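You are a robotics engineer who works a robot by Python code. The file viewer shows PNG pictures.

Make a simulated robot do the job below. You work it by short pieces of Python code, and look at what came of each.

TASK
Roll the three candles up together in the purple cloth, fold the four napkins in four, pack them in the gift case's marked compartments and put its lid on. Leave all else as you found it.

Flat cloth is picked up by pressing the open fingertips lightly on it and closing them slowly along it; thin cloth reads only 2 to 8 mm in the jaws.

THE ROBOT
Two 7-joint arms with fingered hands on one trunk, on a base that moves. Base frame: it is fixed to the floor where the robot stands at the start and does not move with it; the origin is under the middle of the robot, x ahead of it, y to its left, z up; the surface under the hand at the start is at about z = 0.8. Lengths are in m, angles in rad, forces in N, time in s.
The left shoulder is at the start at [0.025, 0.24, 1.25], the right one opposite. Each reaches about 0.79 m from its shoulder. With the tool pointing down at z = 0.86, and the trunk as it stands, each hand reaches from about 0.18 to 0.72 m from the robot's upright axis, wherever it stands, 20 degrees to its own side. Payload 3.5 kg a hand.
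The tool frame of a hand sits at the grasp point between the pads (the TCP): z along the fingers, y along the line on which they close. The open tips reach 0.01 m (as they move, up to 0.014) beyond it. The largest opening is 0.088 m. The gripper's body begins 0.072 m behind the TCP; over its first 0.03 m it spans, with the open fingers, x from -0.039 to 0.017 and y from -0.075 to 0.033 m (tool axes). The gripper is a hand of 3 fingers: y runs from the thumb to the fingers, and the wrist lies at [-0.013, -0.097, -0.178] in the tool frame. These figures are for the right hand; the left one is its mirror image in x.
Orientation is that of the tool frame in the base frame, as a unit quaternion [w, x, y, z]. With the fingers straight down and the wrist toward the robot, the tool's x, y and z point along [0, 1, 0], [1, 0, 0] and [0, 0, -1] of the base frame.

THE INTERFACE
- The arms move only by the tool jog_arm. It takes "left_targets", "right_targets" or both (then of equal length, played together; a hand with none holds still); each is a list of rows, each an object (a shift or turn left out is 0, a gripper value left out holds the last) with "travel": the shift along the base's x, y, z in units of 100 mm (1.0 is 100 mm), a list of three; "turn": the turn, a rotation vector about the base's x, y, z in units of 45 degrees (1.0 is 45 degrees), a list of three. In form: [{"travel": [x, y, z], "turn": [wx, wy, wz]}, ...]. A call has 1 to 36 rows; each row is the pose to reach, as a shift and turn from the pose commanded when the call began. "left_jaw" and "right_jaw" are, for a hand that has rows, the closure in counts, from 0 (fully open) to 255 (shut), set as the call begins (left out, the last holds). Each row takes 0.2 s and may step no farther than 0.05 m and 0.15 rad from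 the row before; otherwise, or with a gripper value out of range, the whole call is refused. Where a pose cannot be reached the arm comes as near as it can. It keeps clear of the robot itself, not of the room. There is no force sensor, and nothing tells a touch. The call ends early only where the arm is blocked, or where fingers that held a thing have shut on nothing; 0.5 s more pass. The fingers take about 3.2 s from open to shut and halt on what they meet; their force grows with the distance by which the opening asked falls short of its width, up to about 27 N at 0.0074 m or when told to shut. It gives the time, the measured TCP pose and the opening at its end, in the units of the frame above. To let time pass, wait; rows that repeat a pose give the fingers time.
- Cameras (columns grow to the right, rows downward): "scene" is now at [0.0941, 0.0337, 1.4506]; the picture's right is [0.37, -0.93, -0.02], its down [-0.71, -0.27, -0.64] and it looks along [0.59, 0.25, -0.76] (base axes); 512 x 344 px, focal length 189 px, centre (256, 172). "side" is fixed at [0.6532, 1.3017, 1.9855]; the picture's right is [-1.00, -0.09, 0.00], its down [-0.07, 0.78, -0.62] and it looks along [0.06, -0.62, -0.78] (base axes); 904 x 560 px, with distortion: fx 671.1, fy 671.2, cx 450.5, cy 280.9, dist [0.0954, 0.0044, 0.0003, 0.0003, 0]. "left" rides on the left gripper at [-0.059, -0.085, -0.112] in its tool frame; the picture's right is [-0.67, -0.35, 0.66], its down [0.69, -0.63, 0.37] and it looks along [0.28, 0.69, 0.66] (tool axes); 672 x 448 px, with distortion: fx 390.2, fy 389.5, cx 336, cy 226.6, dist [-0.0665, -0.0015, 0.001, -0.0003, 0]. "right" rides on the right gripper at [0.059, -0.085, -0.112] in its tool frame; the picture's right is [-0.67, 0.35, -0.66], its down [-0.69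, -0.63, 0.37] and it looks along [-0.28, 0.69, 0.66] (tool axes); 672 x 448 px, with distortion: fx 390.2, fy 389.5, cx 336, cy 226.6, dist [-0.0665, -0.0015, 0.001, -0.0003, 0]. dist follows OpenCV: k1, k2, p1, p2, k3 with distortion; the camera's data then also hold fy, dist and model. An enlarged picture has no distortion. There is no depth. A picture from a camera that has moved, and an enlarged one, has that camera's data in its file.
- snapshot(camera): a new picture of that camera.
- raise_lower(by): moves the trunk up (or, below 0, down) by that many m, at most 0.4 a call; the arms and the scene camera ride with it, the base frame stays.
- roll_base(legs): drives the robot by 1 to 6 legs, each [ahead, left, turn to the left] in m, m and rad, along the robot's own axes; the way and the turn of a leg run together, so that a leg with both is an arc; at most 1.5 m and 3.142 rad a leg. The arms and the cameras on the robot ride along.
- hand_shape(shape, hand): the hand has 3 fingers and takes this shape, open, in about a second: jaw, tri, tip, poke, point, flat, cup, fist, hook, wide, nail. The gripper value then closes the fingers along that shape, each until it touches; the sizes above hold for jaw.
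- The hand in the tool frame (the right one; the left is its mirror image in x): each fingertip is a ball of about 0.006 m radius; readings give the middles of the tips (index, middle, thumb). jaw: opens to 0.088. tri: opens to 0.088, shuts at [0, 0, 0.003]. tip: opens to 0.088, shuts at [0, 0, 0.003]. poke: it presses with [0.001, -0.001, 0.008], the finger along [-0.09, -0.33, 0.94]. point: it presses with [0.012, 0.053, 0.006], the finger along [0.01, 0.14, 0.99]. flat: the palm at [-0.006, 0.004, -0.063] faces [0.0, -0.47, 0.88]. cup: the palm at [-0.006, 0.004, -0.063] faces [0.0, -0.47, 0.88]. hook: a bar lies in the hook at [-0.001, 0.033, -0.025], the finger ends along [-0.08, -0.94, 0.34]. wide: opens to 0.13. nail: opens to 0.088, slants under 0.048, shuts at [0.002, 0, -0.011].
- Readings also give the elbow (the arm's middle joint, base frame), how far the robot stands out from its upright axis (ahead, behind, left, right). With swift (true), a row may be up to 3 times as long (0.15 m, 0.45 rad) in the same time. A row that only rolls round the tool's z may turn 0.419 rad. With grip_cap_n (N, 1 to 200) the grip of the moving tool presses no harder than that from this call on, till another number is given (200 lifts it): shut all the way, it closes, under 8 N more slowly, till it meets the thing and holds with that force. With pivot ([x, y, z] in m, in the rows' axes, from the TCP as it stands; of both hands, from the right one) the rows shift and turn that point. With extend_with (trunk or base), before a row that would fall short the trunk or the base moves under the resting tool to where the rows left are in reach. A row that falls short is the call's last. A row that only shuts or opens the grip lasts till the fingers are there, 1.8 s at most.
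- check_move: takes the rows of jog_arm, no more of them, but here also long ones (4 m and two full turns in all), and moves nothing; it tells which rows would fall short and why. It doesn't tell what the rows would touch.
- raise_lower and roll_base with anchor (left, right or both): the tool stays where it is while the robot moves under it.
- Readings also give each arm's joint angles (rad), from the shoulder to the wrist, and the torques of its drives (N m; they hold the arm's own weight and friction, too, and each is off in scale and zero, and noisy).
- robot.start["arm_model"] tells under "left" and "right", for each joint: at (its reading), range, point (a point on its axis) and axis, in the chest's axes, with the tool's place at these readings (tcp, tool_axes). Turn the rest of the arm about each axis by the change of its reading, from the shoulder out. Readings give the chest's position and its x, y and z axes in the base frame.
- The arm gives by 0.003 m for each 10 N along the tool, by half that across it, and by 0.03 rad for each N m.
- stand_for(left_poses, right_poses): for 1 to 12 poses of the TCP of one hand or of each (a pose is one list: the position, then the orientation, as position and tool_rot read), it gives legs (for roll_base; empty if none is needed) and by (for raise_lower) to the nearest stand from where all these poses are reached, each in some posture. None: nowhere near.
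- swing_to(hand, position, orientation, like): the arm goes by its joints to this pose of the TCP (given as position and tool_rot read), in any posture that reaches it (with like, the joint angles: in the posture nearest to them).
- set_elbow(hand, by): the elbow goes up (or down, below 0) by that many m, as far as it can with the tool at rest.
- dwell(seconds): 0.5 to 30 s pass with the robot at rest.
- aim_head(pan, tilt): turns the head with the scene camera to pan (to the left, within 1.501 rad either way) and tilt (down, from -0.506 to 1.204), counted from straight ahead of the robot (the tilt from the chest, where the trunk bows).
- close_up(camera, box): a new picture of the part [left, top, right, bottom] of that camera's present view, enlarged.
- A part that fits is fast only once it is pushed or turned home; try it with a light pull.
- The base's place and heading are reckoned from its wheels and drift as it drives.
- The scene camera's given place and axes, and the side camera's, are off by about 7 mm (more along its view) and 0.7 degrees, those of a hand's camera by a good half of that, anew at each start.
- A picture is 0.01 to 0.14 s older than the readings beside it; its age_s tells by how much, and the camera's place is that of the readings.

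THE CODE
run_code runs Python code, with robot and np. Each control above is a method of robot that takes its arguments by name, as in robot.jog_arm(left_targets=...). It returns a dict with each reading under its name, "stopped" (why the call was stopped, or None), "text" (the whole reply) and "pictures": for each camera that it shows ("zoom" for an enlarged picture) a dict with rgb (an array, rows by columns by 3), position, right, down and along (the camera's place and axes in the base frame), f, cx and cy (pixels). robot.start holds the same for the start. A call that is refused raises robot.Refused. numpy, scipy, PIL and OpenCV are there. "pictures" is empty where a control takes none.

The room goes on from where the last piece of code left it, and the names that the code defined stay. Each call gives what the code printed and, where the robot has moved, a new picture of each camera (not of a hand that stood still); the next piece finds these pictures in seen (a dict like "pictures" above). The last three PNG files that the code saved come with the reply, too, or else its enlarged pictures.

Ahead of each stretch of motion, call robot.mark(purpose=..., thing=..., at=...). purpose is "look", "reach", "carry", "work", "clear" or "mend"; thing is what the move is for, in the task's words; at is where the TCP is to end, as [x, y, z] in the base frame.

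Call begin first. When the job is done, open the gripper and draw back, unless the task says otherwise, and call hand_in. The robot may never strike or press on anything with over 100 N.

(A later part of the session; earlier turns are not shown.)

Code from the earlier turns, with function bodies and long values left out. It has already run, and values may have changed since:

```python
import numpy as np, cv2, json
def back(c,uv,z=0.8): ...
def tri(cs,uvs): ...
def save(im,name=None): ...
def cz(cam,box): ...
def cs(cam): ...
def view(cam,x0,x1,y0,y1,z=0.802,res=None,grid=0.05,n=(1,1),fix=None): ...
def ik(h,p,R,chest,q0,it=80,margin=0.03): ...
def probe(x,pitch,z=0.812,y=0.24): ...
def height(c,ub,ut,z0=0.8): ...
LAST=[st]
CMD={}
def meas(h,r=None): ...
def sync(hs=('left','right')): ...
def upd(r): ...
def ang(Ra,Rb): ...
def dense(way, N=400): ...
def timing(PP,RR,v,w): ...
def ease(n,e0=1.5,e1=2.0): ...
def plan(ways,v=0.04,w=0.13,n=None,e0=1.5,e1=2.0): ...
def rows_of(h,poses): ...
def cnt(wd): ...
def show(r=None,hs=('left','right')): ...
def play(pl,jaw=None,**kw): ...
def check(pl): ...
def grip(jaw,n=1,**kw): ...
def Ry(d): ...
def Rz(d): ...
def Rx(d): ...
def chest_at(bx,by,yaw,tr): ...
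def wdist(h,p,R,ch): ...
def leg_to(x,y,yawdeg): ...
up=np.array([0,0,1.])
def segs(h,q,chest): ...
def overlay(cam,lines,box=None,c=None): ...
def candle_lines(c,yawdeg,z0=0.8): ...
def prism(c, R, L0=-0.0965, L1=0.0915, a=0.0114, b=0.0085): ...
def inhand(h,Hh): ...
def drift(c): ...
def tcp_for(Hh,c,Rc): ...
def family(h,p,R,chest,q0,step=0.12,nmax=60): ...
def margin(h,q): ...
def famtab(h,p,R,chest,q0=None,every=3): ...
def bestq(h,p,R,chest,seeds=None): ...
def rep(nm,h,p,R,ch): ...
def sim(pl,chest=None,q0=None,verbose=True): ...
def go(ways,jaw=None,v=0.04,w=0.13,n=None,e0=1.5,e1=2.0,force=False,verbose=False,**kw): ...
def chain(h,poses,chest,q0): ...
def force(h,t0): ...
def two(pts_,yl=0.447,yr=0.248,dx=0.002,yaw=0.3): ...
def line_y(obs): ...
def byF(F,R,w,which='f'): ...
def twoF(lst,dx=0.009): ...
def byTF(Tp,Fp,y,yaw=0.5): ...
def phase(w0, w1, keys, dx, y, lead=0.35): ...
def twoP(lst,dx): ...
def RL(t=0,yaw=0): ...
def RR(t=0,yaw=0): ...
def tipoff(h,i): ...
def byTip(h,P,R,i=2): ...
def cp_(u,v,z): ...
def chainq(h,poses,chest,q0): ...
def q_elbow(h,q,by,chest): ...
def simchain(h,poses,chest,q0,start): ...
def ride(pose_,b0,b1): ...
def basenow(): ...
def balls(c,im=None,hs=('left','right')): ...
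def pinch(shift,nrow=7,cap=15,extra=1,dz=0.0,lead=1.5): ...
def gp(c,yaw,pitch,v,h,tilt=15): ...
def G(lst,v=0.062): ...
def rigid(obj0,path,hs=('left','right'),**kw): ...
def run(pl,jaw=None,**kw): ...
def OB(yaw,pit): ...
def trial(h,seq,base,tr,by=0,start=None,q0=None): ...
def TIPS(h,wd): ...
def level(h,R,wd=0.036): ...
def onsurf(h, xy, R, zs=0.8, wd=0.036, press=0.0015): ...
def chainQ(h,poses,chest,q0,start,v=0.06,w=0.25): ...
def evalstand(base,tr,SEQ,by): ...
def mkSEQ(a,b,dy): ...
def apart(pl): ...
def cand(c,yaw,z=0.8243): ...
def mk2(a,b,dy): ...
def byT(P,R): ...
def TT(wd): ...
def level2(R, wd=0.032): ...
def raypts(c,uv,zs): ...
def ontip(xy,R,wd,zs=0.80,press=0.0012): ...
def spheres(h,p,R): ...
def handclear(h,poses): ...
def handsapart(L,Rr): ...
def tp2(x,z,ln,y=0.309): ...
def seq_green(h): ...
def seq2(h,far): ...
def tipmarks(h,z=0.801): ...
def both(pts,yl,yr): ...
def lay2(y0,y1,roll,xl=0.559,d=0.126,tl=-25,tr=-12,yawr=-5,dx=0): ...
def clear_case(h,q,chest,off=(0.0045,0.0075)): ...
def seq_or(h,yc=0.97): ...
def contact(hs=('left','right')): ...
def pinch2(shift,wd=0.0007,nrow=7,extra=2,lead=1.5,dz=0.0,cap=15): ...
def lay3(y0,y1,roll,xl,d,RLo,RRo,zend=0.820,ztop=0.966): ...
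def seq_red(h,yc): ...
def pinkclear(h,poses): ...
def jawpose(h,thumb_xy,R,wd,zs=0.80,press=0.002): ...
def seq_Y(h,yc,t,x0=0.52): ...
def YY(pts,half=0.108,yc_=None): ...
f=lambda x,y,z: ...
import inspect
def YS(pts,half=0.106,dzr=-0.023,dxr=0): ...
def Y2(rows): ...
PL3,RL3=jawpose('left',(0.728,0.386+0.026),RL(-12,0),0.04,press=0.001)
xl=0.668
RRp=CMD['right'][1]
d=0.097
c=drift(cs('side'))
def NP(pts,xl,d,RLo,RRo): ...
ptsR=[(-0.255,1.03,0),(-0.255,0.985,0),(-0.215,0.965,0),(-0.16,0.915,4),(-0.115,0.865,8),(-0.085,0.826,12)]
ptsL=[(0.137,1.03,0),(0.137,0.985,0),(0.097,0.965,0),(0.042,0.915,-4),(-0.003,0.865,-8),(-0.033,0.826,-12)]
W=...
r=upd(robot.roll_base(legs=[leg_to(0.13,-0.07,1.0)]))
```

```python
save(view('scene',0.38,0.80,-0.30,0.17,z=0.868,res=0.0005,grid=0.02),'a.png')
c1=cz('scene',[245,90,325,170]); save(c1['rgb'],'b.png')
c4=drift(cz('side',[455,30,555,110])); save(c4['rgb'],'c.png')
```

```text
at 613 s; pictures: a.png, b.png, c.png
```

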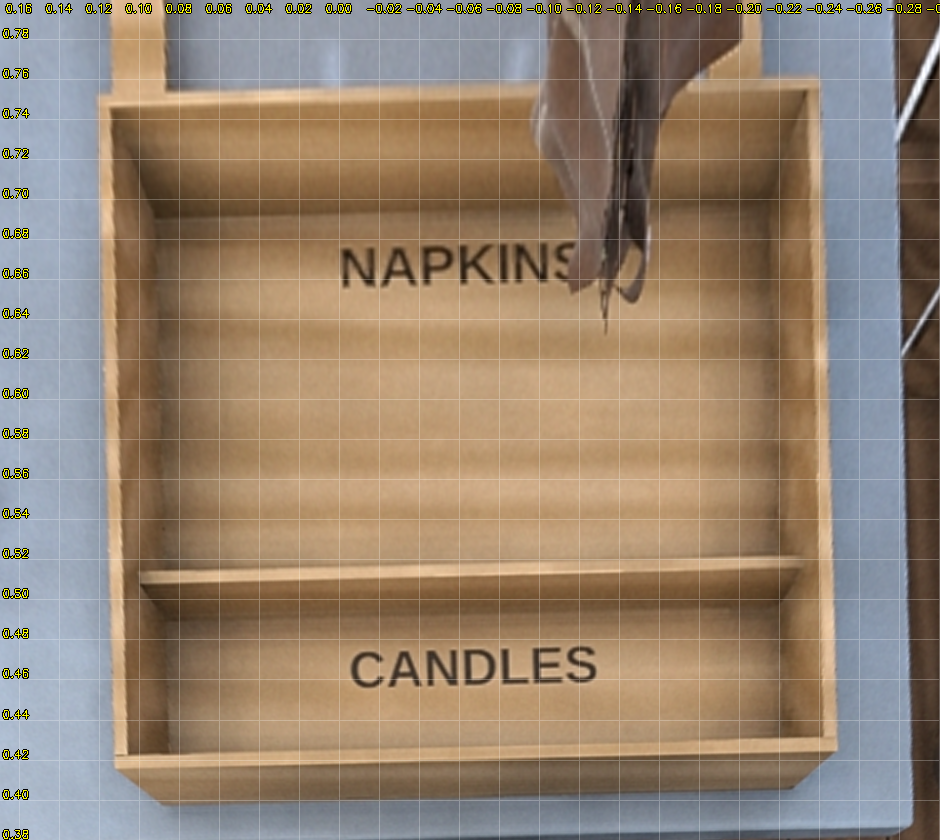

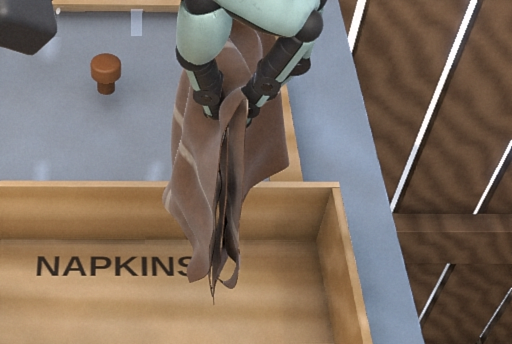

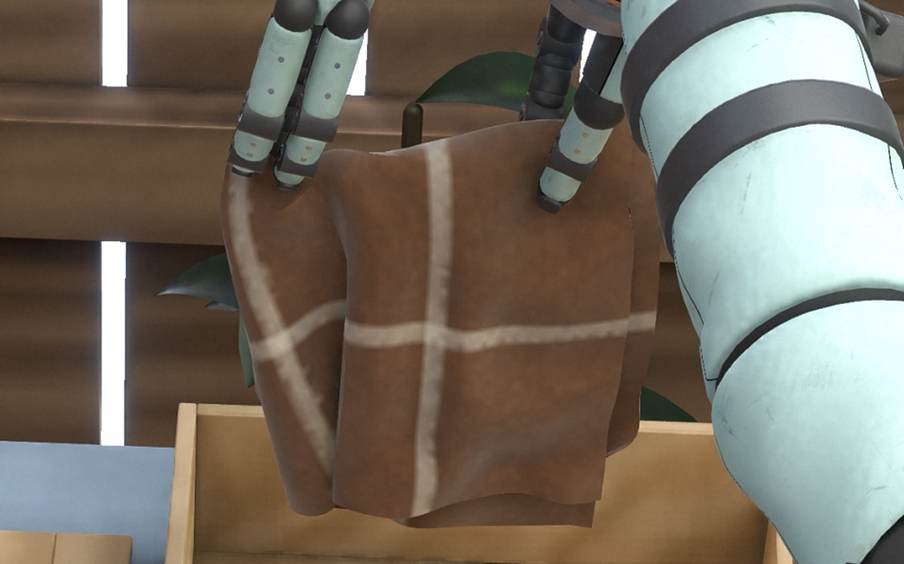

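```python
OFF=[0.008,0.009]
RLo=CMD['left'][1]; RRo=CMD['right'][1]
pts=[(-0.21,1.035,0),(-0.265,1.005,0),(-0.268,0.98,0),(-0.225,0.963,0),(-0.17,0.922,3),(-0.125,0.873,7),(-0.096,0.838,10),(-0.088,0.827,12)]
W=NP(pts,0.603,0.097,RLo,RRo)
pl=plan(W,0.024,0.13); print(handsapart(pl['left'],pl['right']).min())
robot.mark(purpose='carry',thing='brown napkin',at=W['left'][-1][0].tolist())
go(W,v=0.024,verbose=True)
for h in ('left','right'): print(LAST[0][h+'_grip_width'],LAST[0][h+'_fingertips'])
save(view('scene',0.5,0.80,-0.28,0.15,z=0.81,res=0.0005,grid=0.02),'a.png')
```

```text
0.035
left OK rows 20 worst 0.0001 q [ 0.95  0.62 -1.    1.66  1.57 -0.84 -0.49] elbow [0.42  0.286 0.992] arm to case/table [0.109 0.177] limit 2 0.58 step 0.1
right OK rows 20 worst 0.0002 q [ 1.15  0.43 -0.9   1.2   1.59 -1.36 -0.45] elbow [ 0.471 -0.351  1.021] arm to case/table [0.151 0.219] limit 5 0.65 step 0.06
arms apart 0.096
0.0 [[-0.0054, 0.0014, 0.0028], [0.009, 0.0026, 0.0035], [0.0009, -0.0109, 0.0029]]
0.0 [[0.0056, 0.0073, 0.0015], [-0.0084, 0.0003, 0.0045], [0.0027, -0.0057, 0.0021]]
at 618 s; pictures: scene, right, left, side, a.png
```

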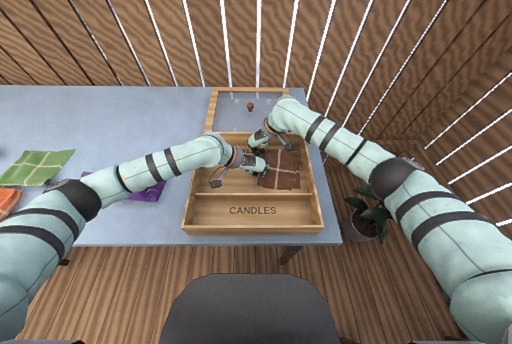

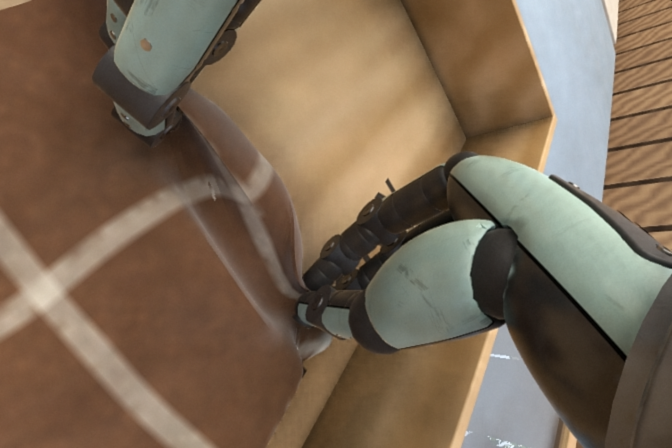

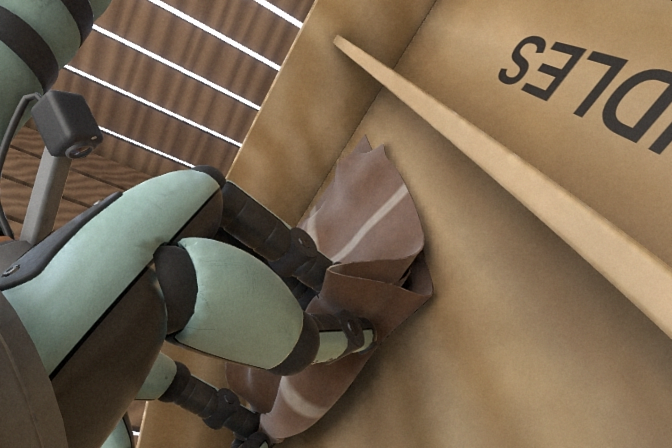

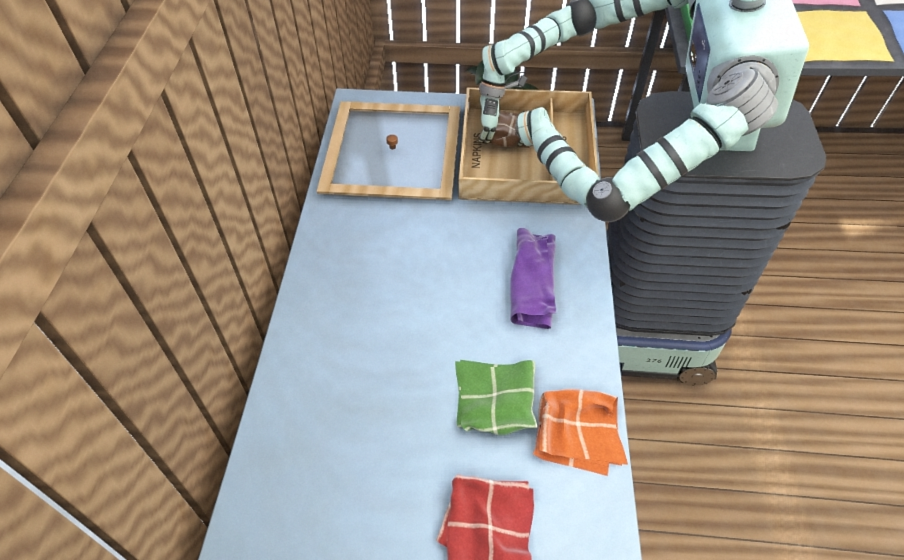

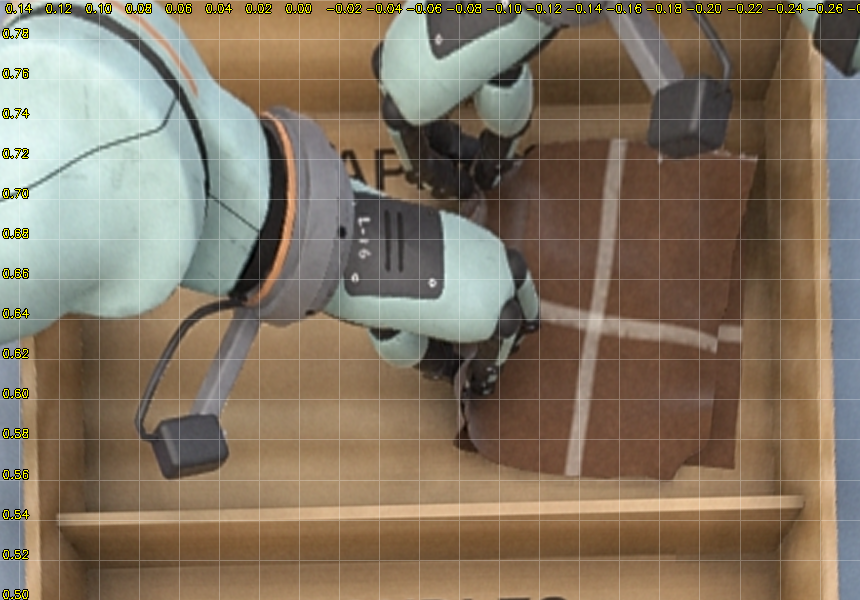

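```python
robot.mark(purpose='clear',thing='brown napkin',at=(CMD['left'][0]+np.array([0,0.03,0.10])).tolist())
run({h:[(CMD[h][0]+np.array([0,0.003,-0.002])*k,CMD[h][1]) for k in (1,2,2,2)] for h in CMD},{'left':0.024,'right':0.024})
go({h:[(CMD[h][0]+np.array([0,0.012,0.025]),CMD[h][1]),(CMD[h][0]+np.array([0,0.025,0.10]),R_)] for h,R_ in (('left',RLo),('right',RRo))},v=0.025)
save(view('scene',0.5,0.80,-0.28,0.15,z=0.81,res=0.0005,grid=0.02),'a.png')
c4=drift(cz('side',[455,80,565,180])); save(c4['rgb'],'c.png')
```

```text
left OK rows 4 worst 0.0001 q [ 0.94  0.63 -1.01  1.65  1.58 -0.84 -0.51] elbow [0.418 0.29  0.992] arm to case/table [0.105 0.173] limit 4 0.86 step 0.03
right OK rows 4 worst 0.0001 q [ 1.15  0.41 -0.9   1.18  1.58 -1.35 -0.46] elbow [ 0.47  -0.345  1.021] arm to case/table [0.147 0.215] limit 2 0.81 step 0.03
arms apart 0.096
at 621 s; pictures: scene, right, left, side, a.png, c.png
```

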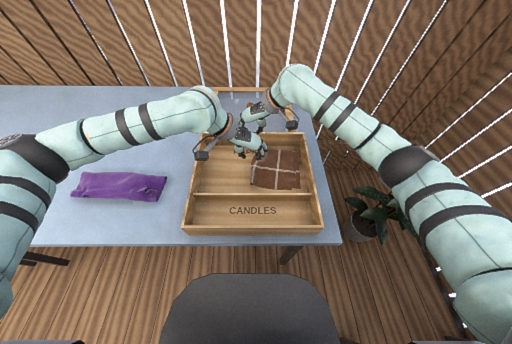

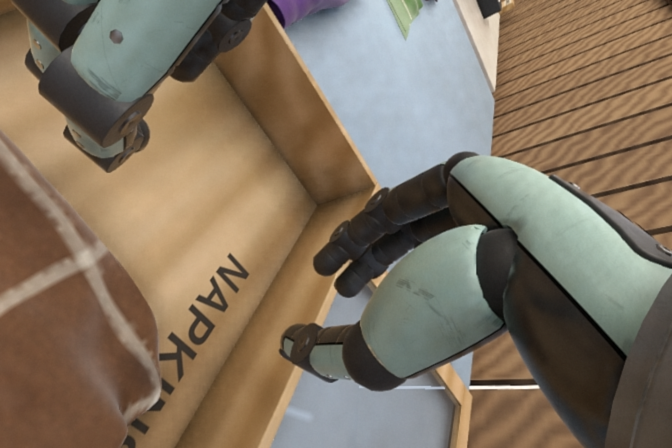

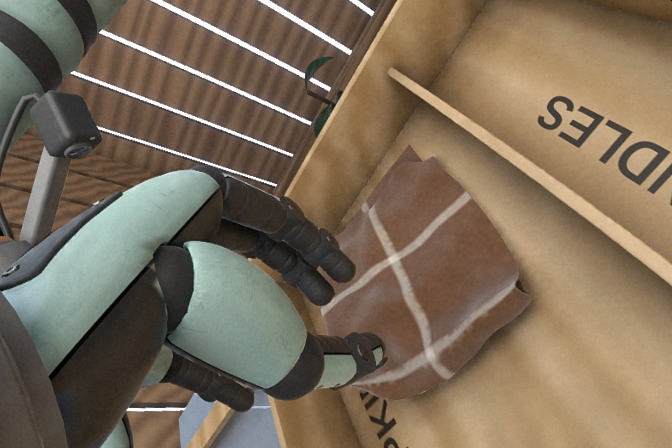

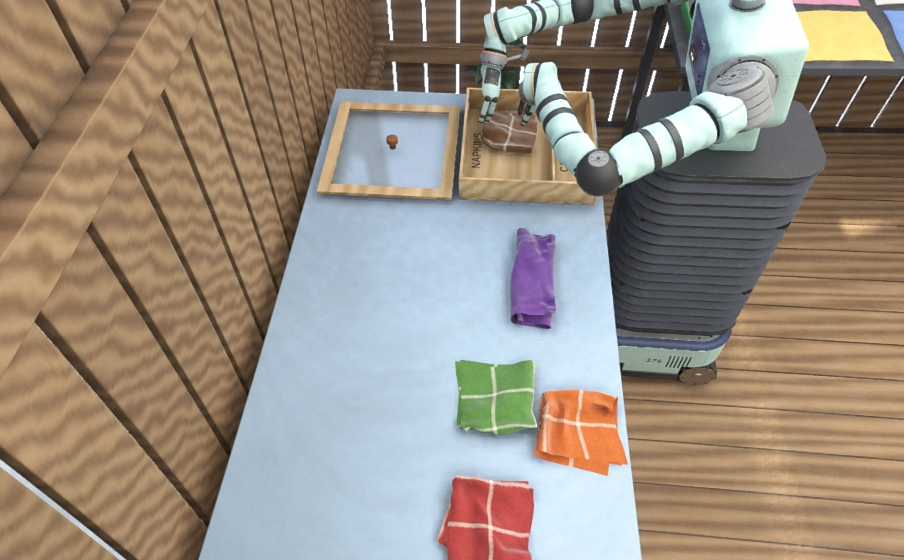

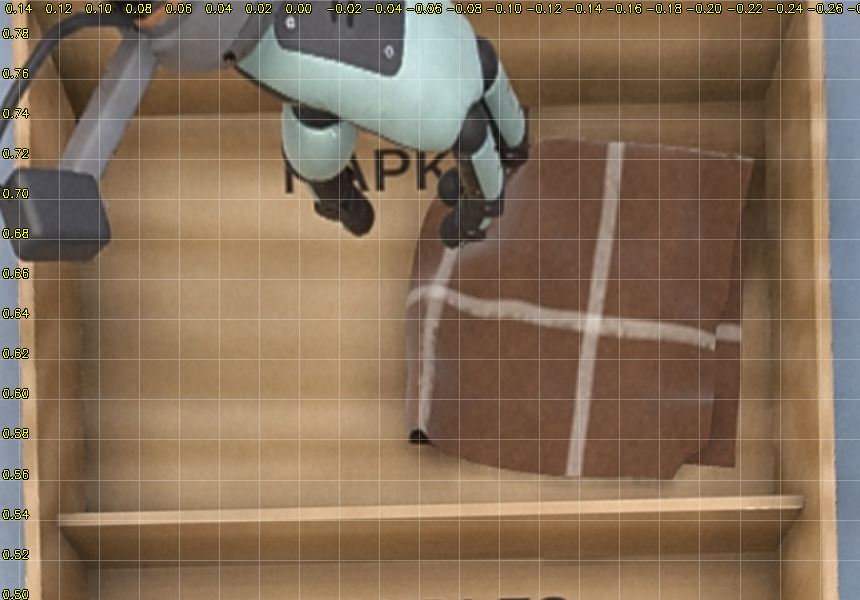

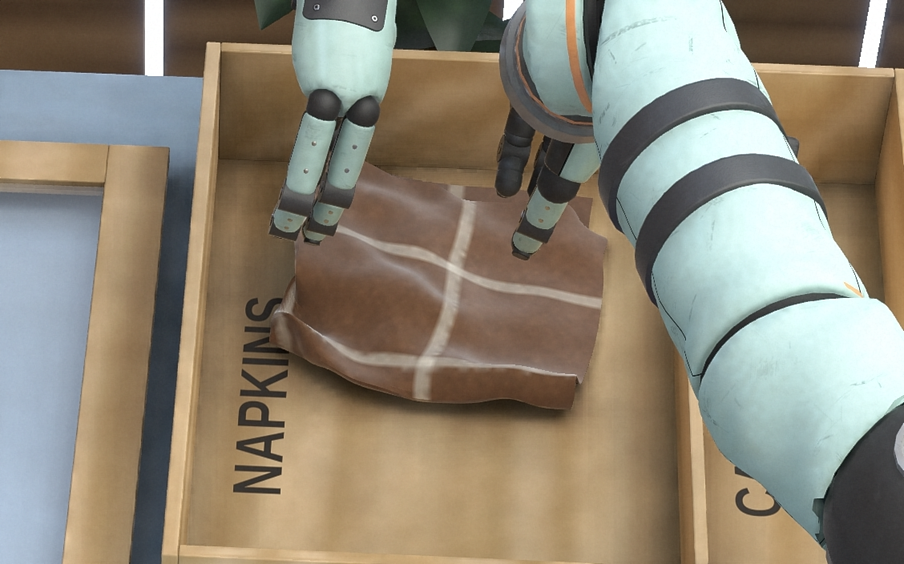

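```python
save(cz('side',[440,345,560,450])['rgb'],'a.png')
save(cz('side',[520,375,640,485])['rgb'],'b.png')
save(cz('side',[425,460,555,560])['rgb'],'c.png')
```

```text
at 621 s; pictures: a.png, b.png, c.png
```

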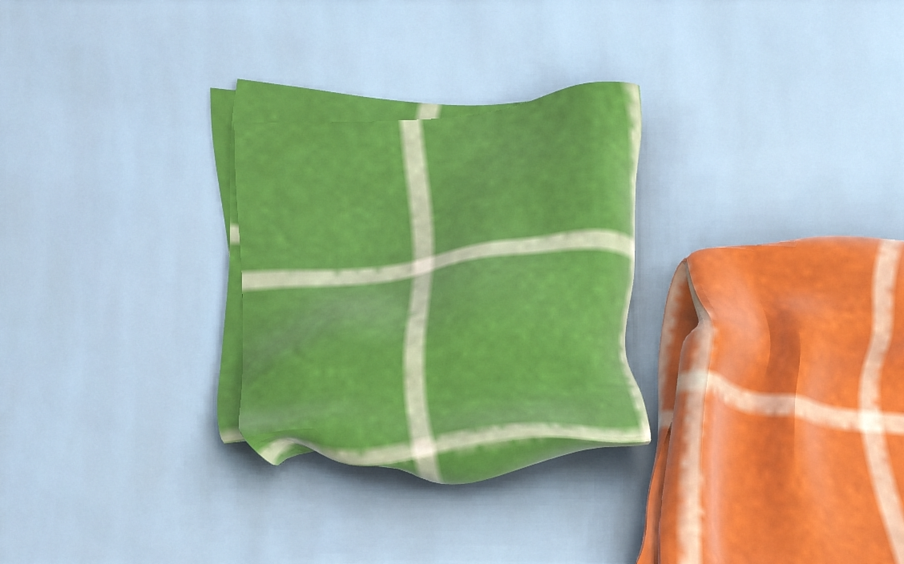

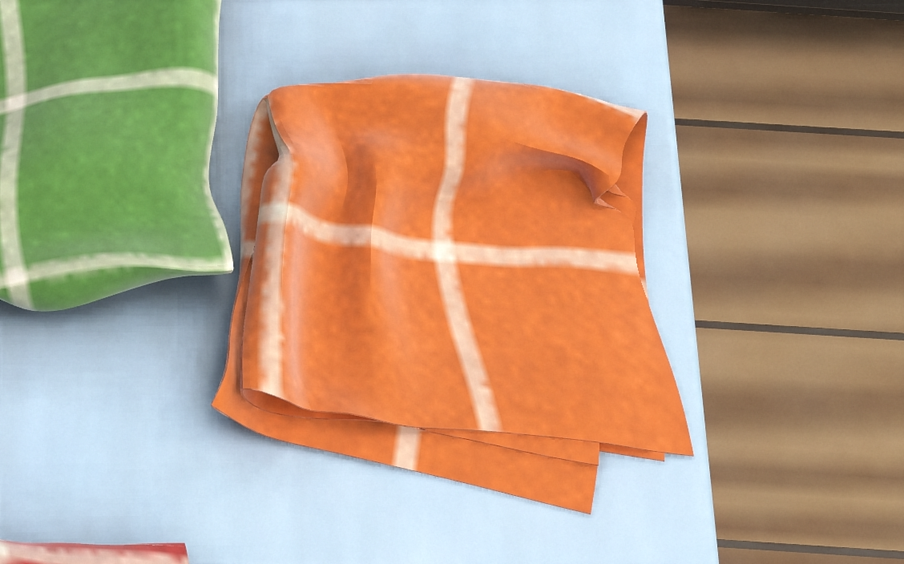

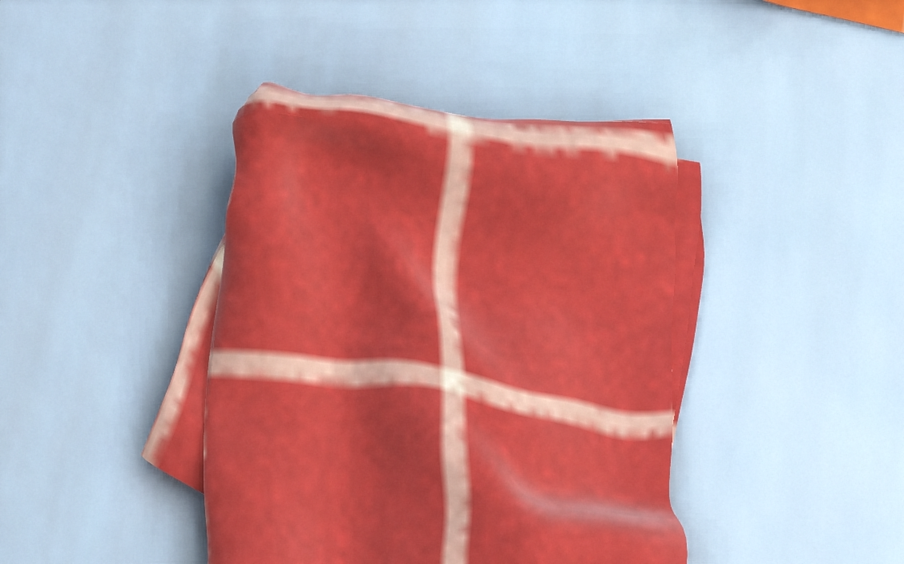

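```python
robot.mark(purpose='reach',thing='green napkin',at=[0.58,0.745,0.81])
r=upd(robot.roll_base(legs=[leg_to(0.122,0.70,1.0)])); sync(); print(r['stopped']); show()
save(view('scene',0.35,0.78,0.52,1.05,z=0.808,res=0.0005,grid=0.02),'a.png')
```

```text
None
left p [0.5948 0.7515 0.9229] err mm [0. 0. 0.] ang 0.0 w 0.0248 elb [0.443, 1.112, 1.08] q [1.229, 0.77, -1.044, 1.834, 1.684, -1.136, -0.113]
right p [0.6915 0.7523 0.9229] err mm [0. 0. 0.] ang 0.0 w 0.0248 elb [0.471, 0.446, 1.048] q [1.208, 0.489, -0.78, 1.339, 1.744, -1.379, -0.379]
t 625.0 base [0.1196, 0.7319, 0.021] chest [0.135, 0.7359, 1.1531] [0.9902, 0.0197, -0.1379] trunk [-0.23, 0.225]
at 625 s; pictures: scene, right, left, side, a.png
```

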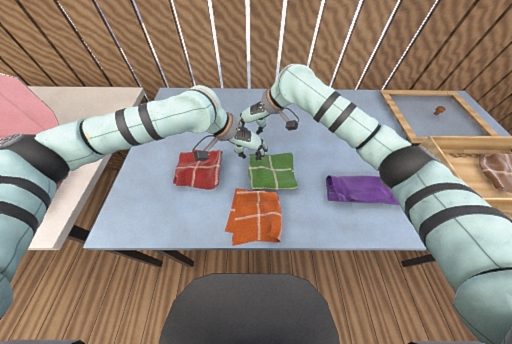

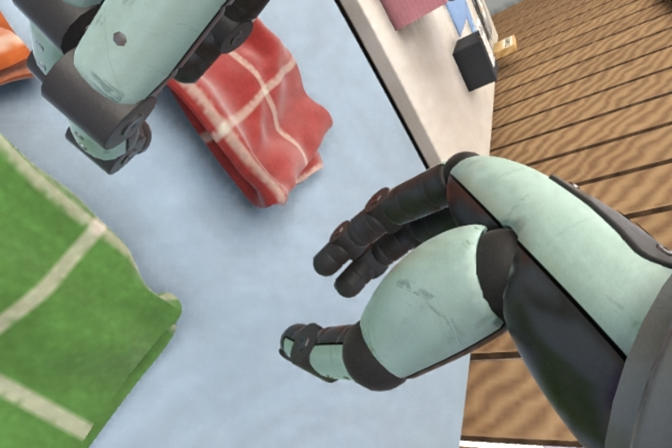

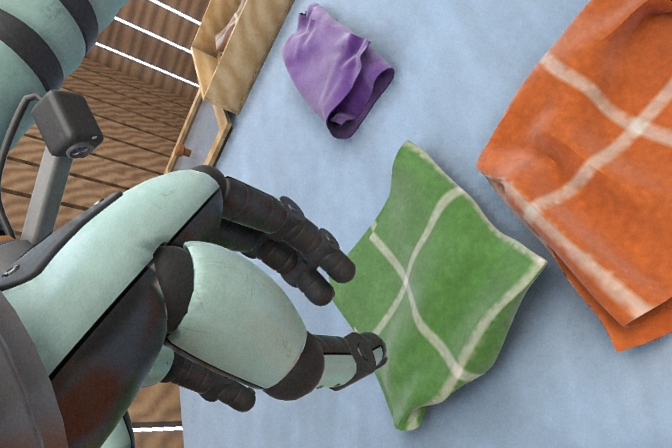

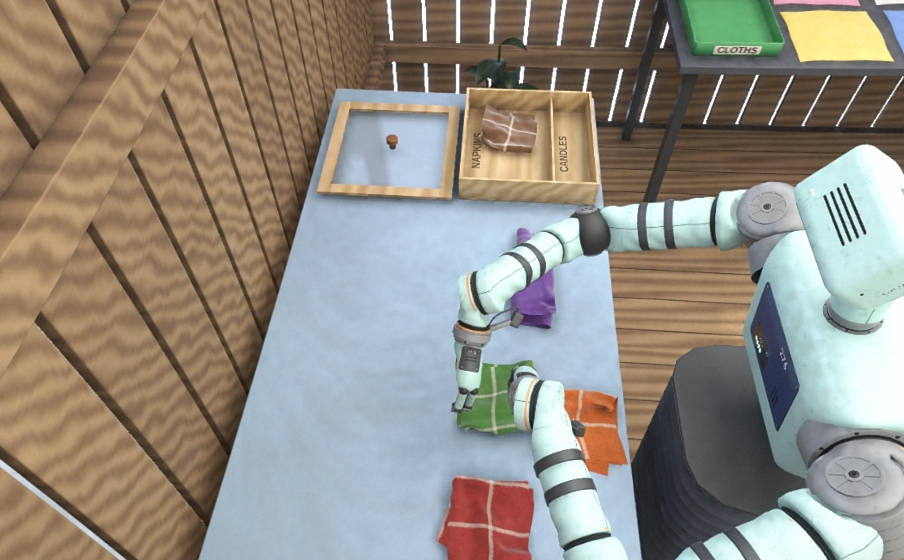

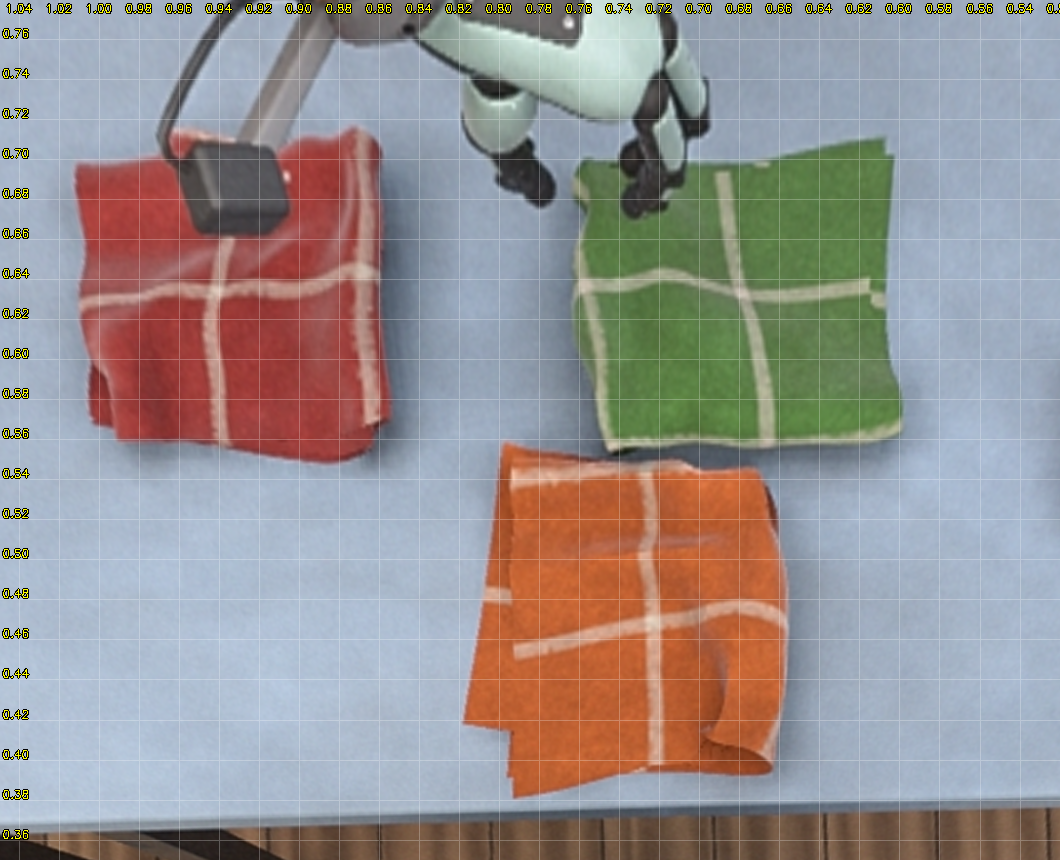

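```python
c1=cz('scene',[235,145,305,192]); save(c1['rgb'],'a.png')
c2=cz('left',[320,225,620,440]); save(c2['rgb'],'b.png')
c3=cz('right',[0,190,300,448]); save(c3['rgb'],'c.png')
```

```text
at 625 s; pictures: a.png, b.png, c.png
```

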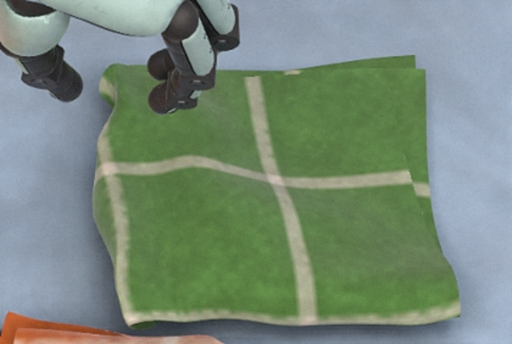

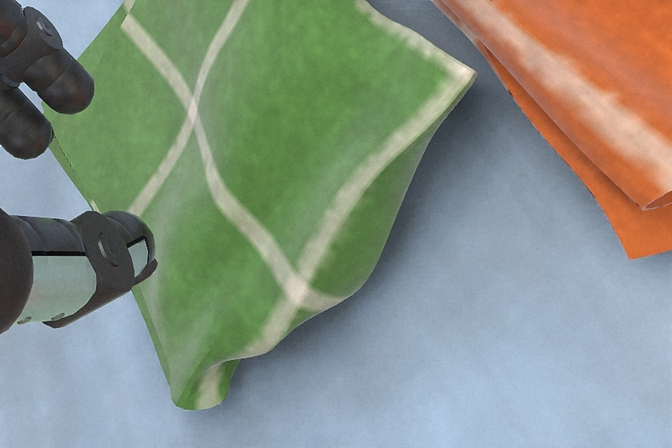

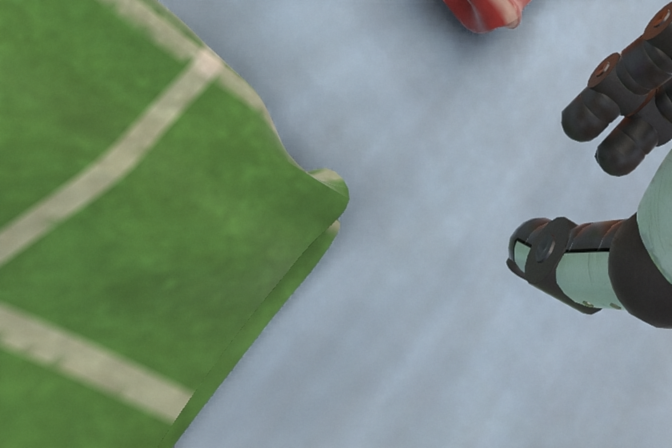

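```python
print('cross centre/x',tri([c1,c2,c3],[(107,169),(297,290),(207,65)]))
print('near corner',tri([c1,c2],[(128,320),(470,73)]))
print('far end',tri([c1,c2,c3],[(106,78),(195,407),(347,195)]))
print('mid cross',tri([c1,c2],[(277,182),(193,112)]))
print('far edge stripe',tri([c1,c3],[(253,77),(183,408)]))
print('spine outer',tri([c1,c2],[(95,185),(347,297)]))
print('kink',tri([c1,c2],[(115,105),(240,357)]))
```

```text
cross centre/x (array([0.6269, 0.7565, 0.8205]), [0.0003373706254999038, 0.00019221045971654403, 0.00018927734950429528])
near corner (array([0.5492, 0.7446, 0.8193]), [0.0004159051388214335, 0.0004159051388217193])
far end (array([0.6883, 0.7598, 0.8127]), [0.001263925822474658, 0.0012584401701492892, 0.002251960640935223])
mid cross (array([0.6317, 0.6774, 0.8074]), [0.00010280444308931083, 0.00010280444308954621])
far edge stripe (array([0.6945, 0.6878, 0.807 ]), [0.00011386846086848629, 0.00011386846086838642])
spine outer (array([0.6211, 0.7628, 0.8124]), [0.0022726159394539825, 0.002272615939453884])
kink (array([0.6672, 0.755 , 0.811 ]), [0.003458538548015999, 0.0034585385480160203])
at 625 s; pictures: none, as the robot has not moved
```

```python
def spinepose(h,x,y_in,s,R,wd,z_out=0.8066,z_in=0.8082):
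    # s=+1: spine (outer side) at +y.  returns p,R with inner tip at (x,y_in)
    inner_is_thumb=(h=='right')==(s>0)
    R=level(h,R,wd); dz=z_in-z_out
    R=Rx(-s*np.degrees(dz/(wd+0.012)))@R
    T=TIPS(h,wd)@R.T; ti=T[2] if inner_is_thumb else T[0]
    p=np.array([x,y_in-ti[1],z_in-ti[2]])
    return p,R
WD=0.04
PL,RLp=spinepose('left',0.574,0.716,1,RL(-10,0),WD)
PR,RRp=spinepose('right',0.672,0.722,1,RR(-6,0),WD)
for h,P,R in (('left',PL,RLp),('right',PR,RRp)): print((TIPS(h,WD)@R.T+P).round(4))
W={'left':[(PL+up*0.04,RLp),(PL,RLp)],'right':[(PR+up*0.04,RRp),(PR,RRp)]}
pl=plan(W,0.025,0.13); print(handsapart(pl['left'],pl['right']).min()); sim(pl,verbose=True)
c=cs('left'); save(overlay('left',[np.r_[t[:2],0.803] for t in TIPS('left',WD)@RLp.T+PL]+[np.r_[t[:2],0.803] for t in TIPS('right',WD)@RRp.T+PR],c=c),'b.png')
```

```text
[[0.5698 0.716  0.8082]
 [0.5834 0.7151 0.8103]
 [0.5746 0.7677 0.8066]]
[[0.6675 0.7737 0.8066]
 [0.6813 0.7747 0.8077]
 [0.6724 0.722  0.8082]]
0.036
left OK rows 7 worst 0.0001 q [ 1.01  0.66 -1.11  1.72  1.5  -0.97 -0.28] elbow [0.42  1.098 1.01 ] arm to case/table [0.273 0.184] limit 4 0.68 step 0.05
right OK rows 7 worst 0.0001 q [ 1.08  0.38 -0.84  1.16  1.68 -1.29 -0.52] elbow [0.453 0.462 1.   ] arm to case/table [0.363 0.191] limit 2 0.79 step 0.05
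arms apart 0.094
at 625 s; pictures: b.png
```

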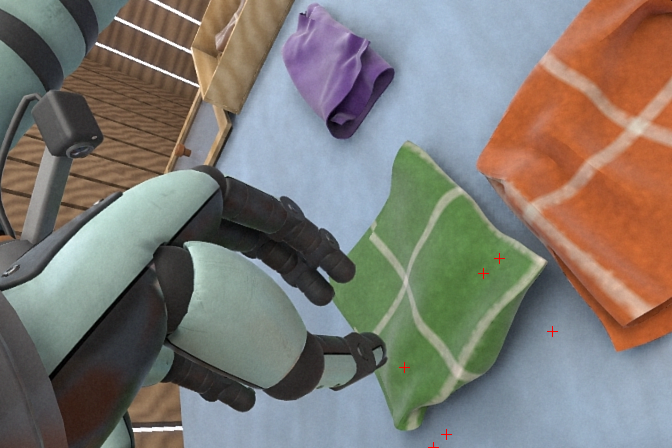

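```python
robot.mark(purpose='reach',thing='green napkin',at=PL.tolist())
t0={h:np.array(LAST[0][h+'_joint torques']) for h in ('left','right')}
go(W,jaw={'left':WD,'right':WD},v=0.022)
contact()
```

```text
left [2.3 0.4 1.4] [[0.5679, 0.7168, 0.8085], [0.5743, 0.7697, 0.8082]] [-0.0008  0.0012  0.0003] 0.0396
right [0.8 0.6 1.7] [[0.6666, 0.775, 0.8075], [0.672, 0.723, 0.8104]] [-0.0003  0.001   0.001 ] 0.0396
at 627 s; pictures: scene, right, left, side
```

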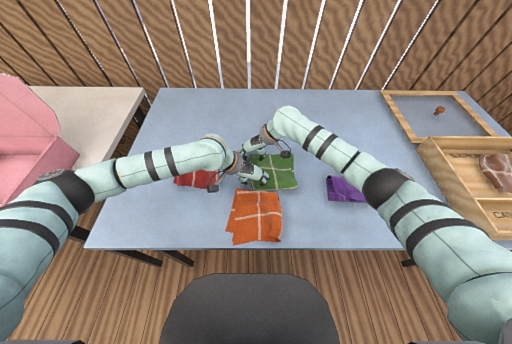

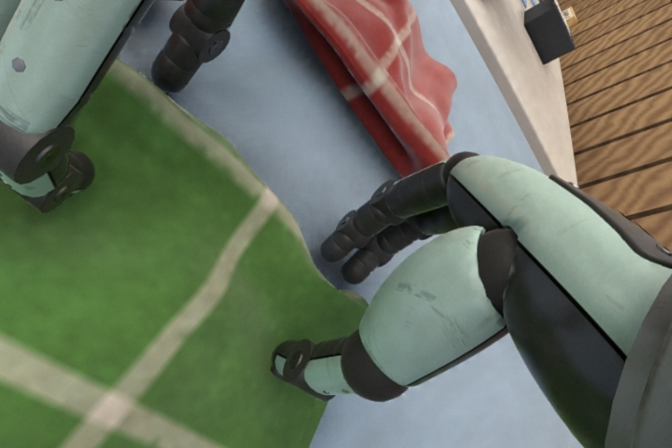

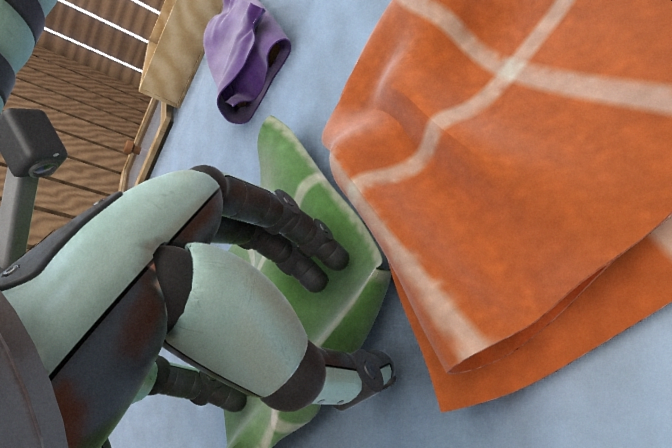

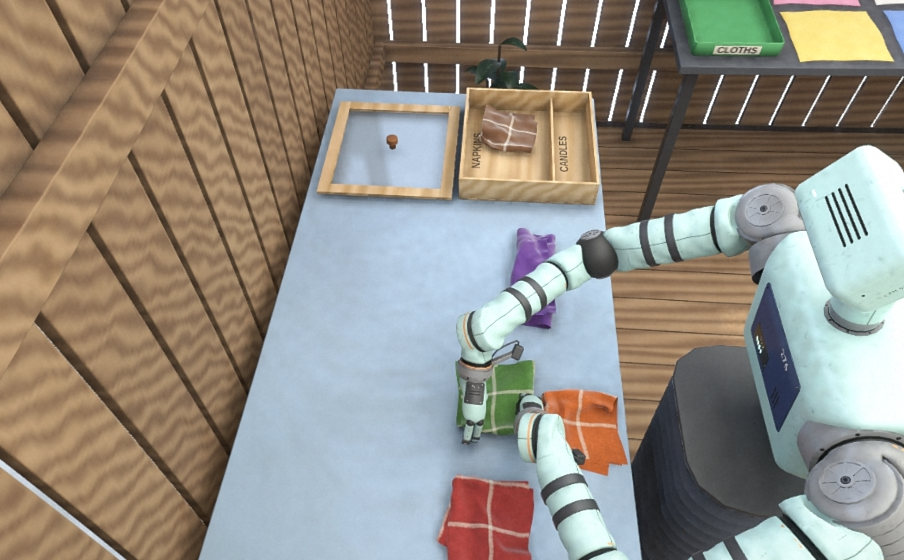

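```python
robot.mark(purpose='carry',thing='green napkin',at=(PL+up*0.05).tolist())
pinch2({'left':np.array([0,-0.017,-0.0009]),'right':np.array([0,-0.017,-0.0003])},wd=0.0,nrow=8,extra=2,cap=6,dz=0.001)
go({h:[(CMD[h][0]+np.array([0,-0.012,0.045]),CMD[h][1])] for h in ('left','right')},v=0.02)
for h in ('left','right'): print(LAST[0][h+'_grip_width'],LAST[0][h+'_fingertips'])
save(cz('side',[430,345,560,460])['rgb'],'a.png')
```

```text
left 0.0 [[-0.0051, 0.0043, 0.0027], [0.0107, 0.0026, 0.0047], [0.0002, -0.0114, 0.0034]]
right 0.0 [[0.0063, 0.0029, 0.0033], [-0.0091, 0.003, 0.0045], [-0.0009, -0.0094, 0.003]]
0.0 [[-0.0051, 0.0043, 0.0027], [0.01, 0.0013, 0.0048], [0.0, -0.0095, 0.0043]]
0.0 [[0.0059, 0.0015, 0.0029], [-0.009, 0.0031, 0.0049], [-0.0009, -0.0094, 0.003]]
at 630 s; pictures: scene, right, left, side, a.png
```

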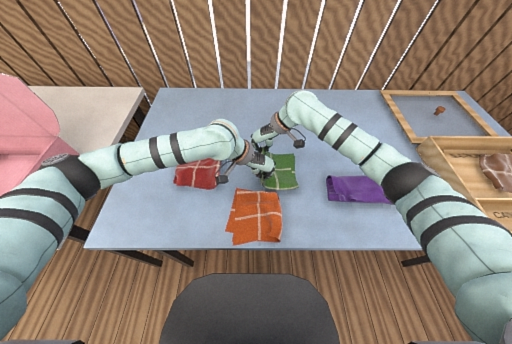

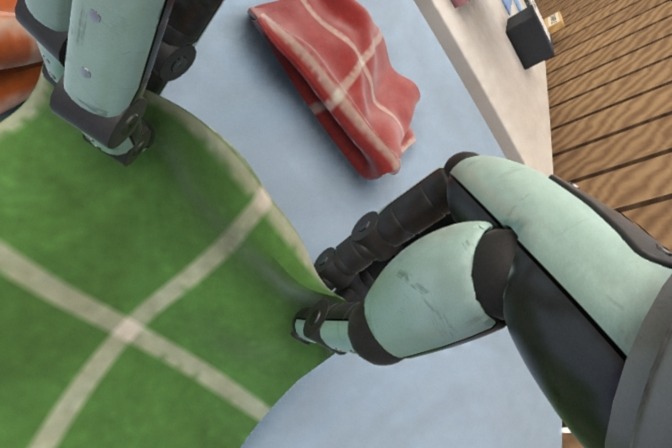

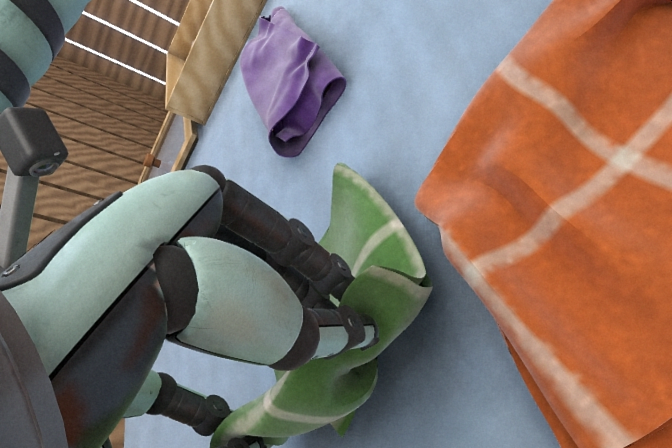

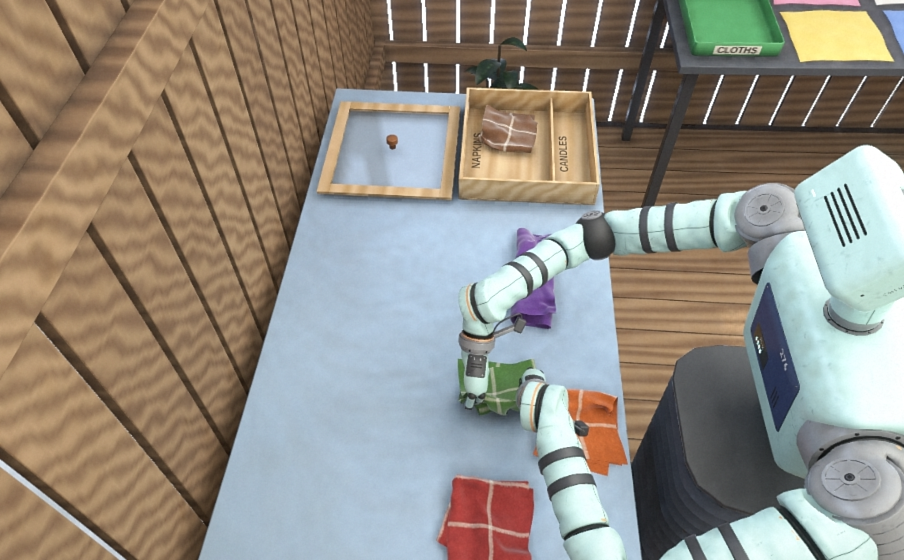

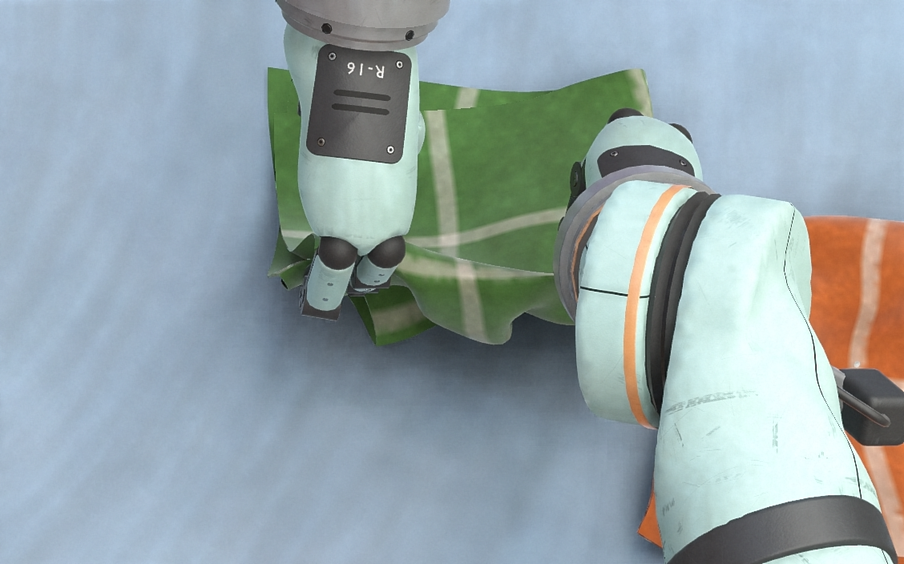

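```python
save(cz('side',[452,385,512,425])['rgb'],'a.png')
save(cz('left',[200,320,440,448])['rgb'],'b.png')
save(cz('scene',[240,140,305,195])['rgb'],'c.png')
```

```text
at 630 s; pictures: a.png, b.png, c.png
```

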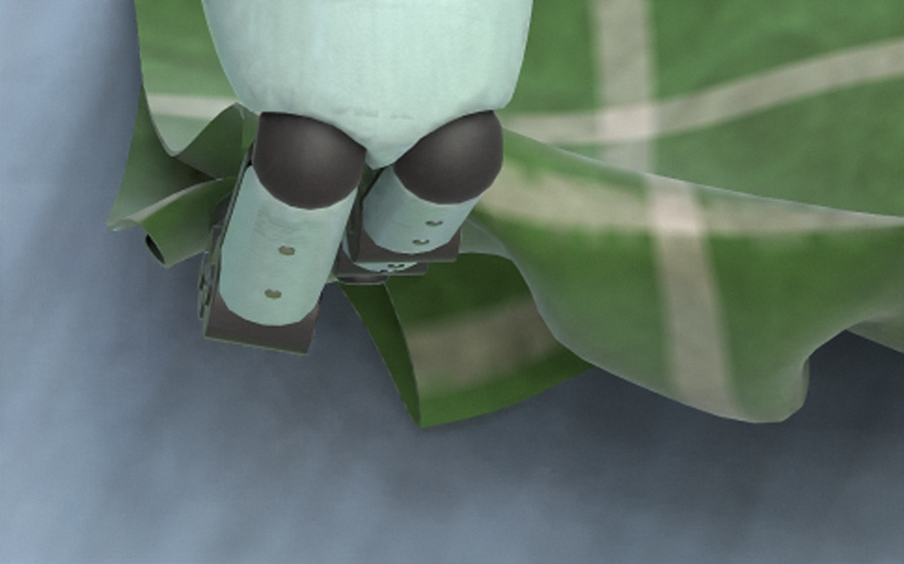

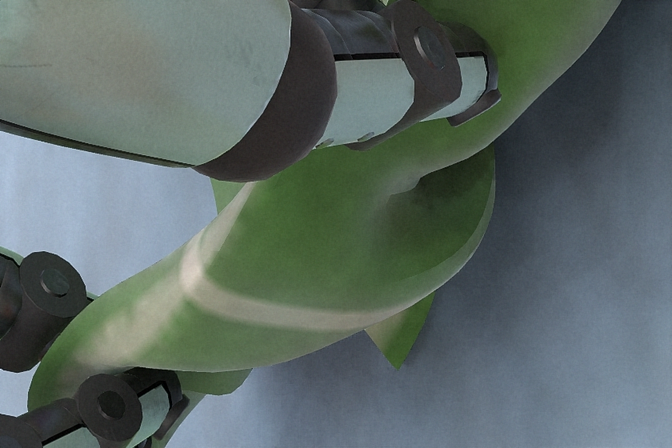

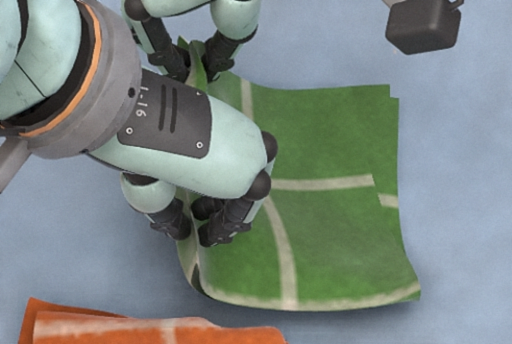

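```python
RLo=level('left',RL(-10,0),0.02); RRo=level('right',RR(-8,0),0.02)
W=NP([(0.69,0.90,0),(0.66,0.96,0),(0.64,1.02,0)],0.574,0.097,RLo,RRo)
go(W,v=0.028)
for h in ('left','right'): print(LAST[0][h+'_grip_width'],LAST[0][h+'_fingertips'])
c4=cz('side',[430,290,560,400]); save(c4['rgb'],'a.png')
c1=cz('scene',[250,95,345,190]);save(c1['rgb'],'c.png')
```

```text
0.0 [[-0.0051, 0.0043, 0.0027], [0.01, 0.0013, 0.0048], [0.0, -0.0095, 0.0043]]
0.0 [[0.0059, 0.0015, 0.0029], [-0.009, 0.0031, 0.0049], [-0.0009, -0.0094, 0.003]]
at 634 s; pictures: scene, right, left, side, a.png, c.png
```

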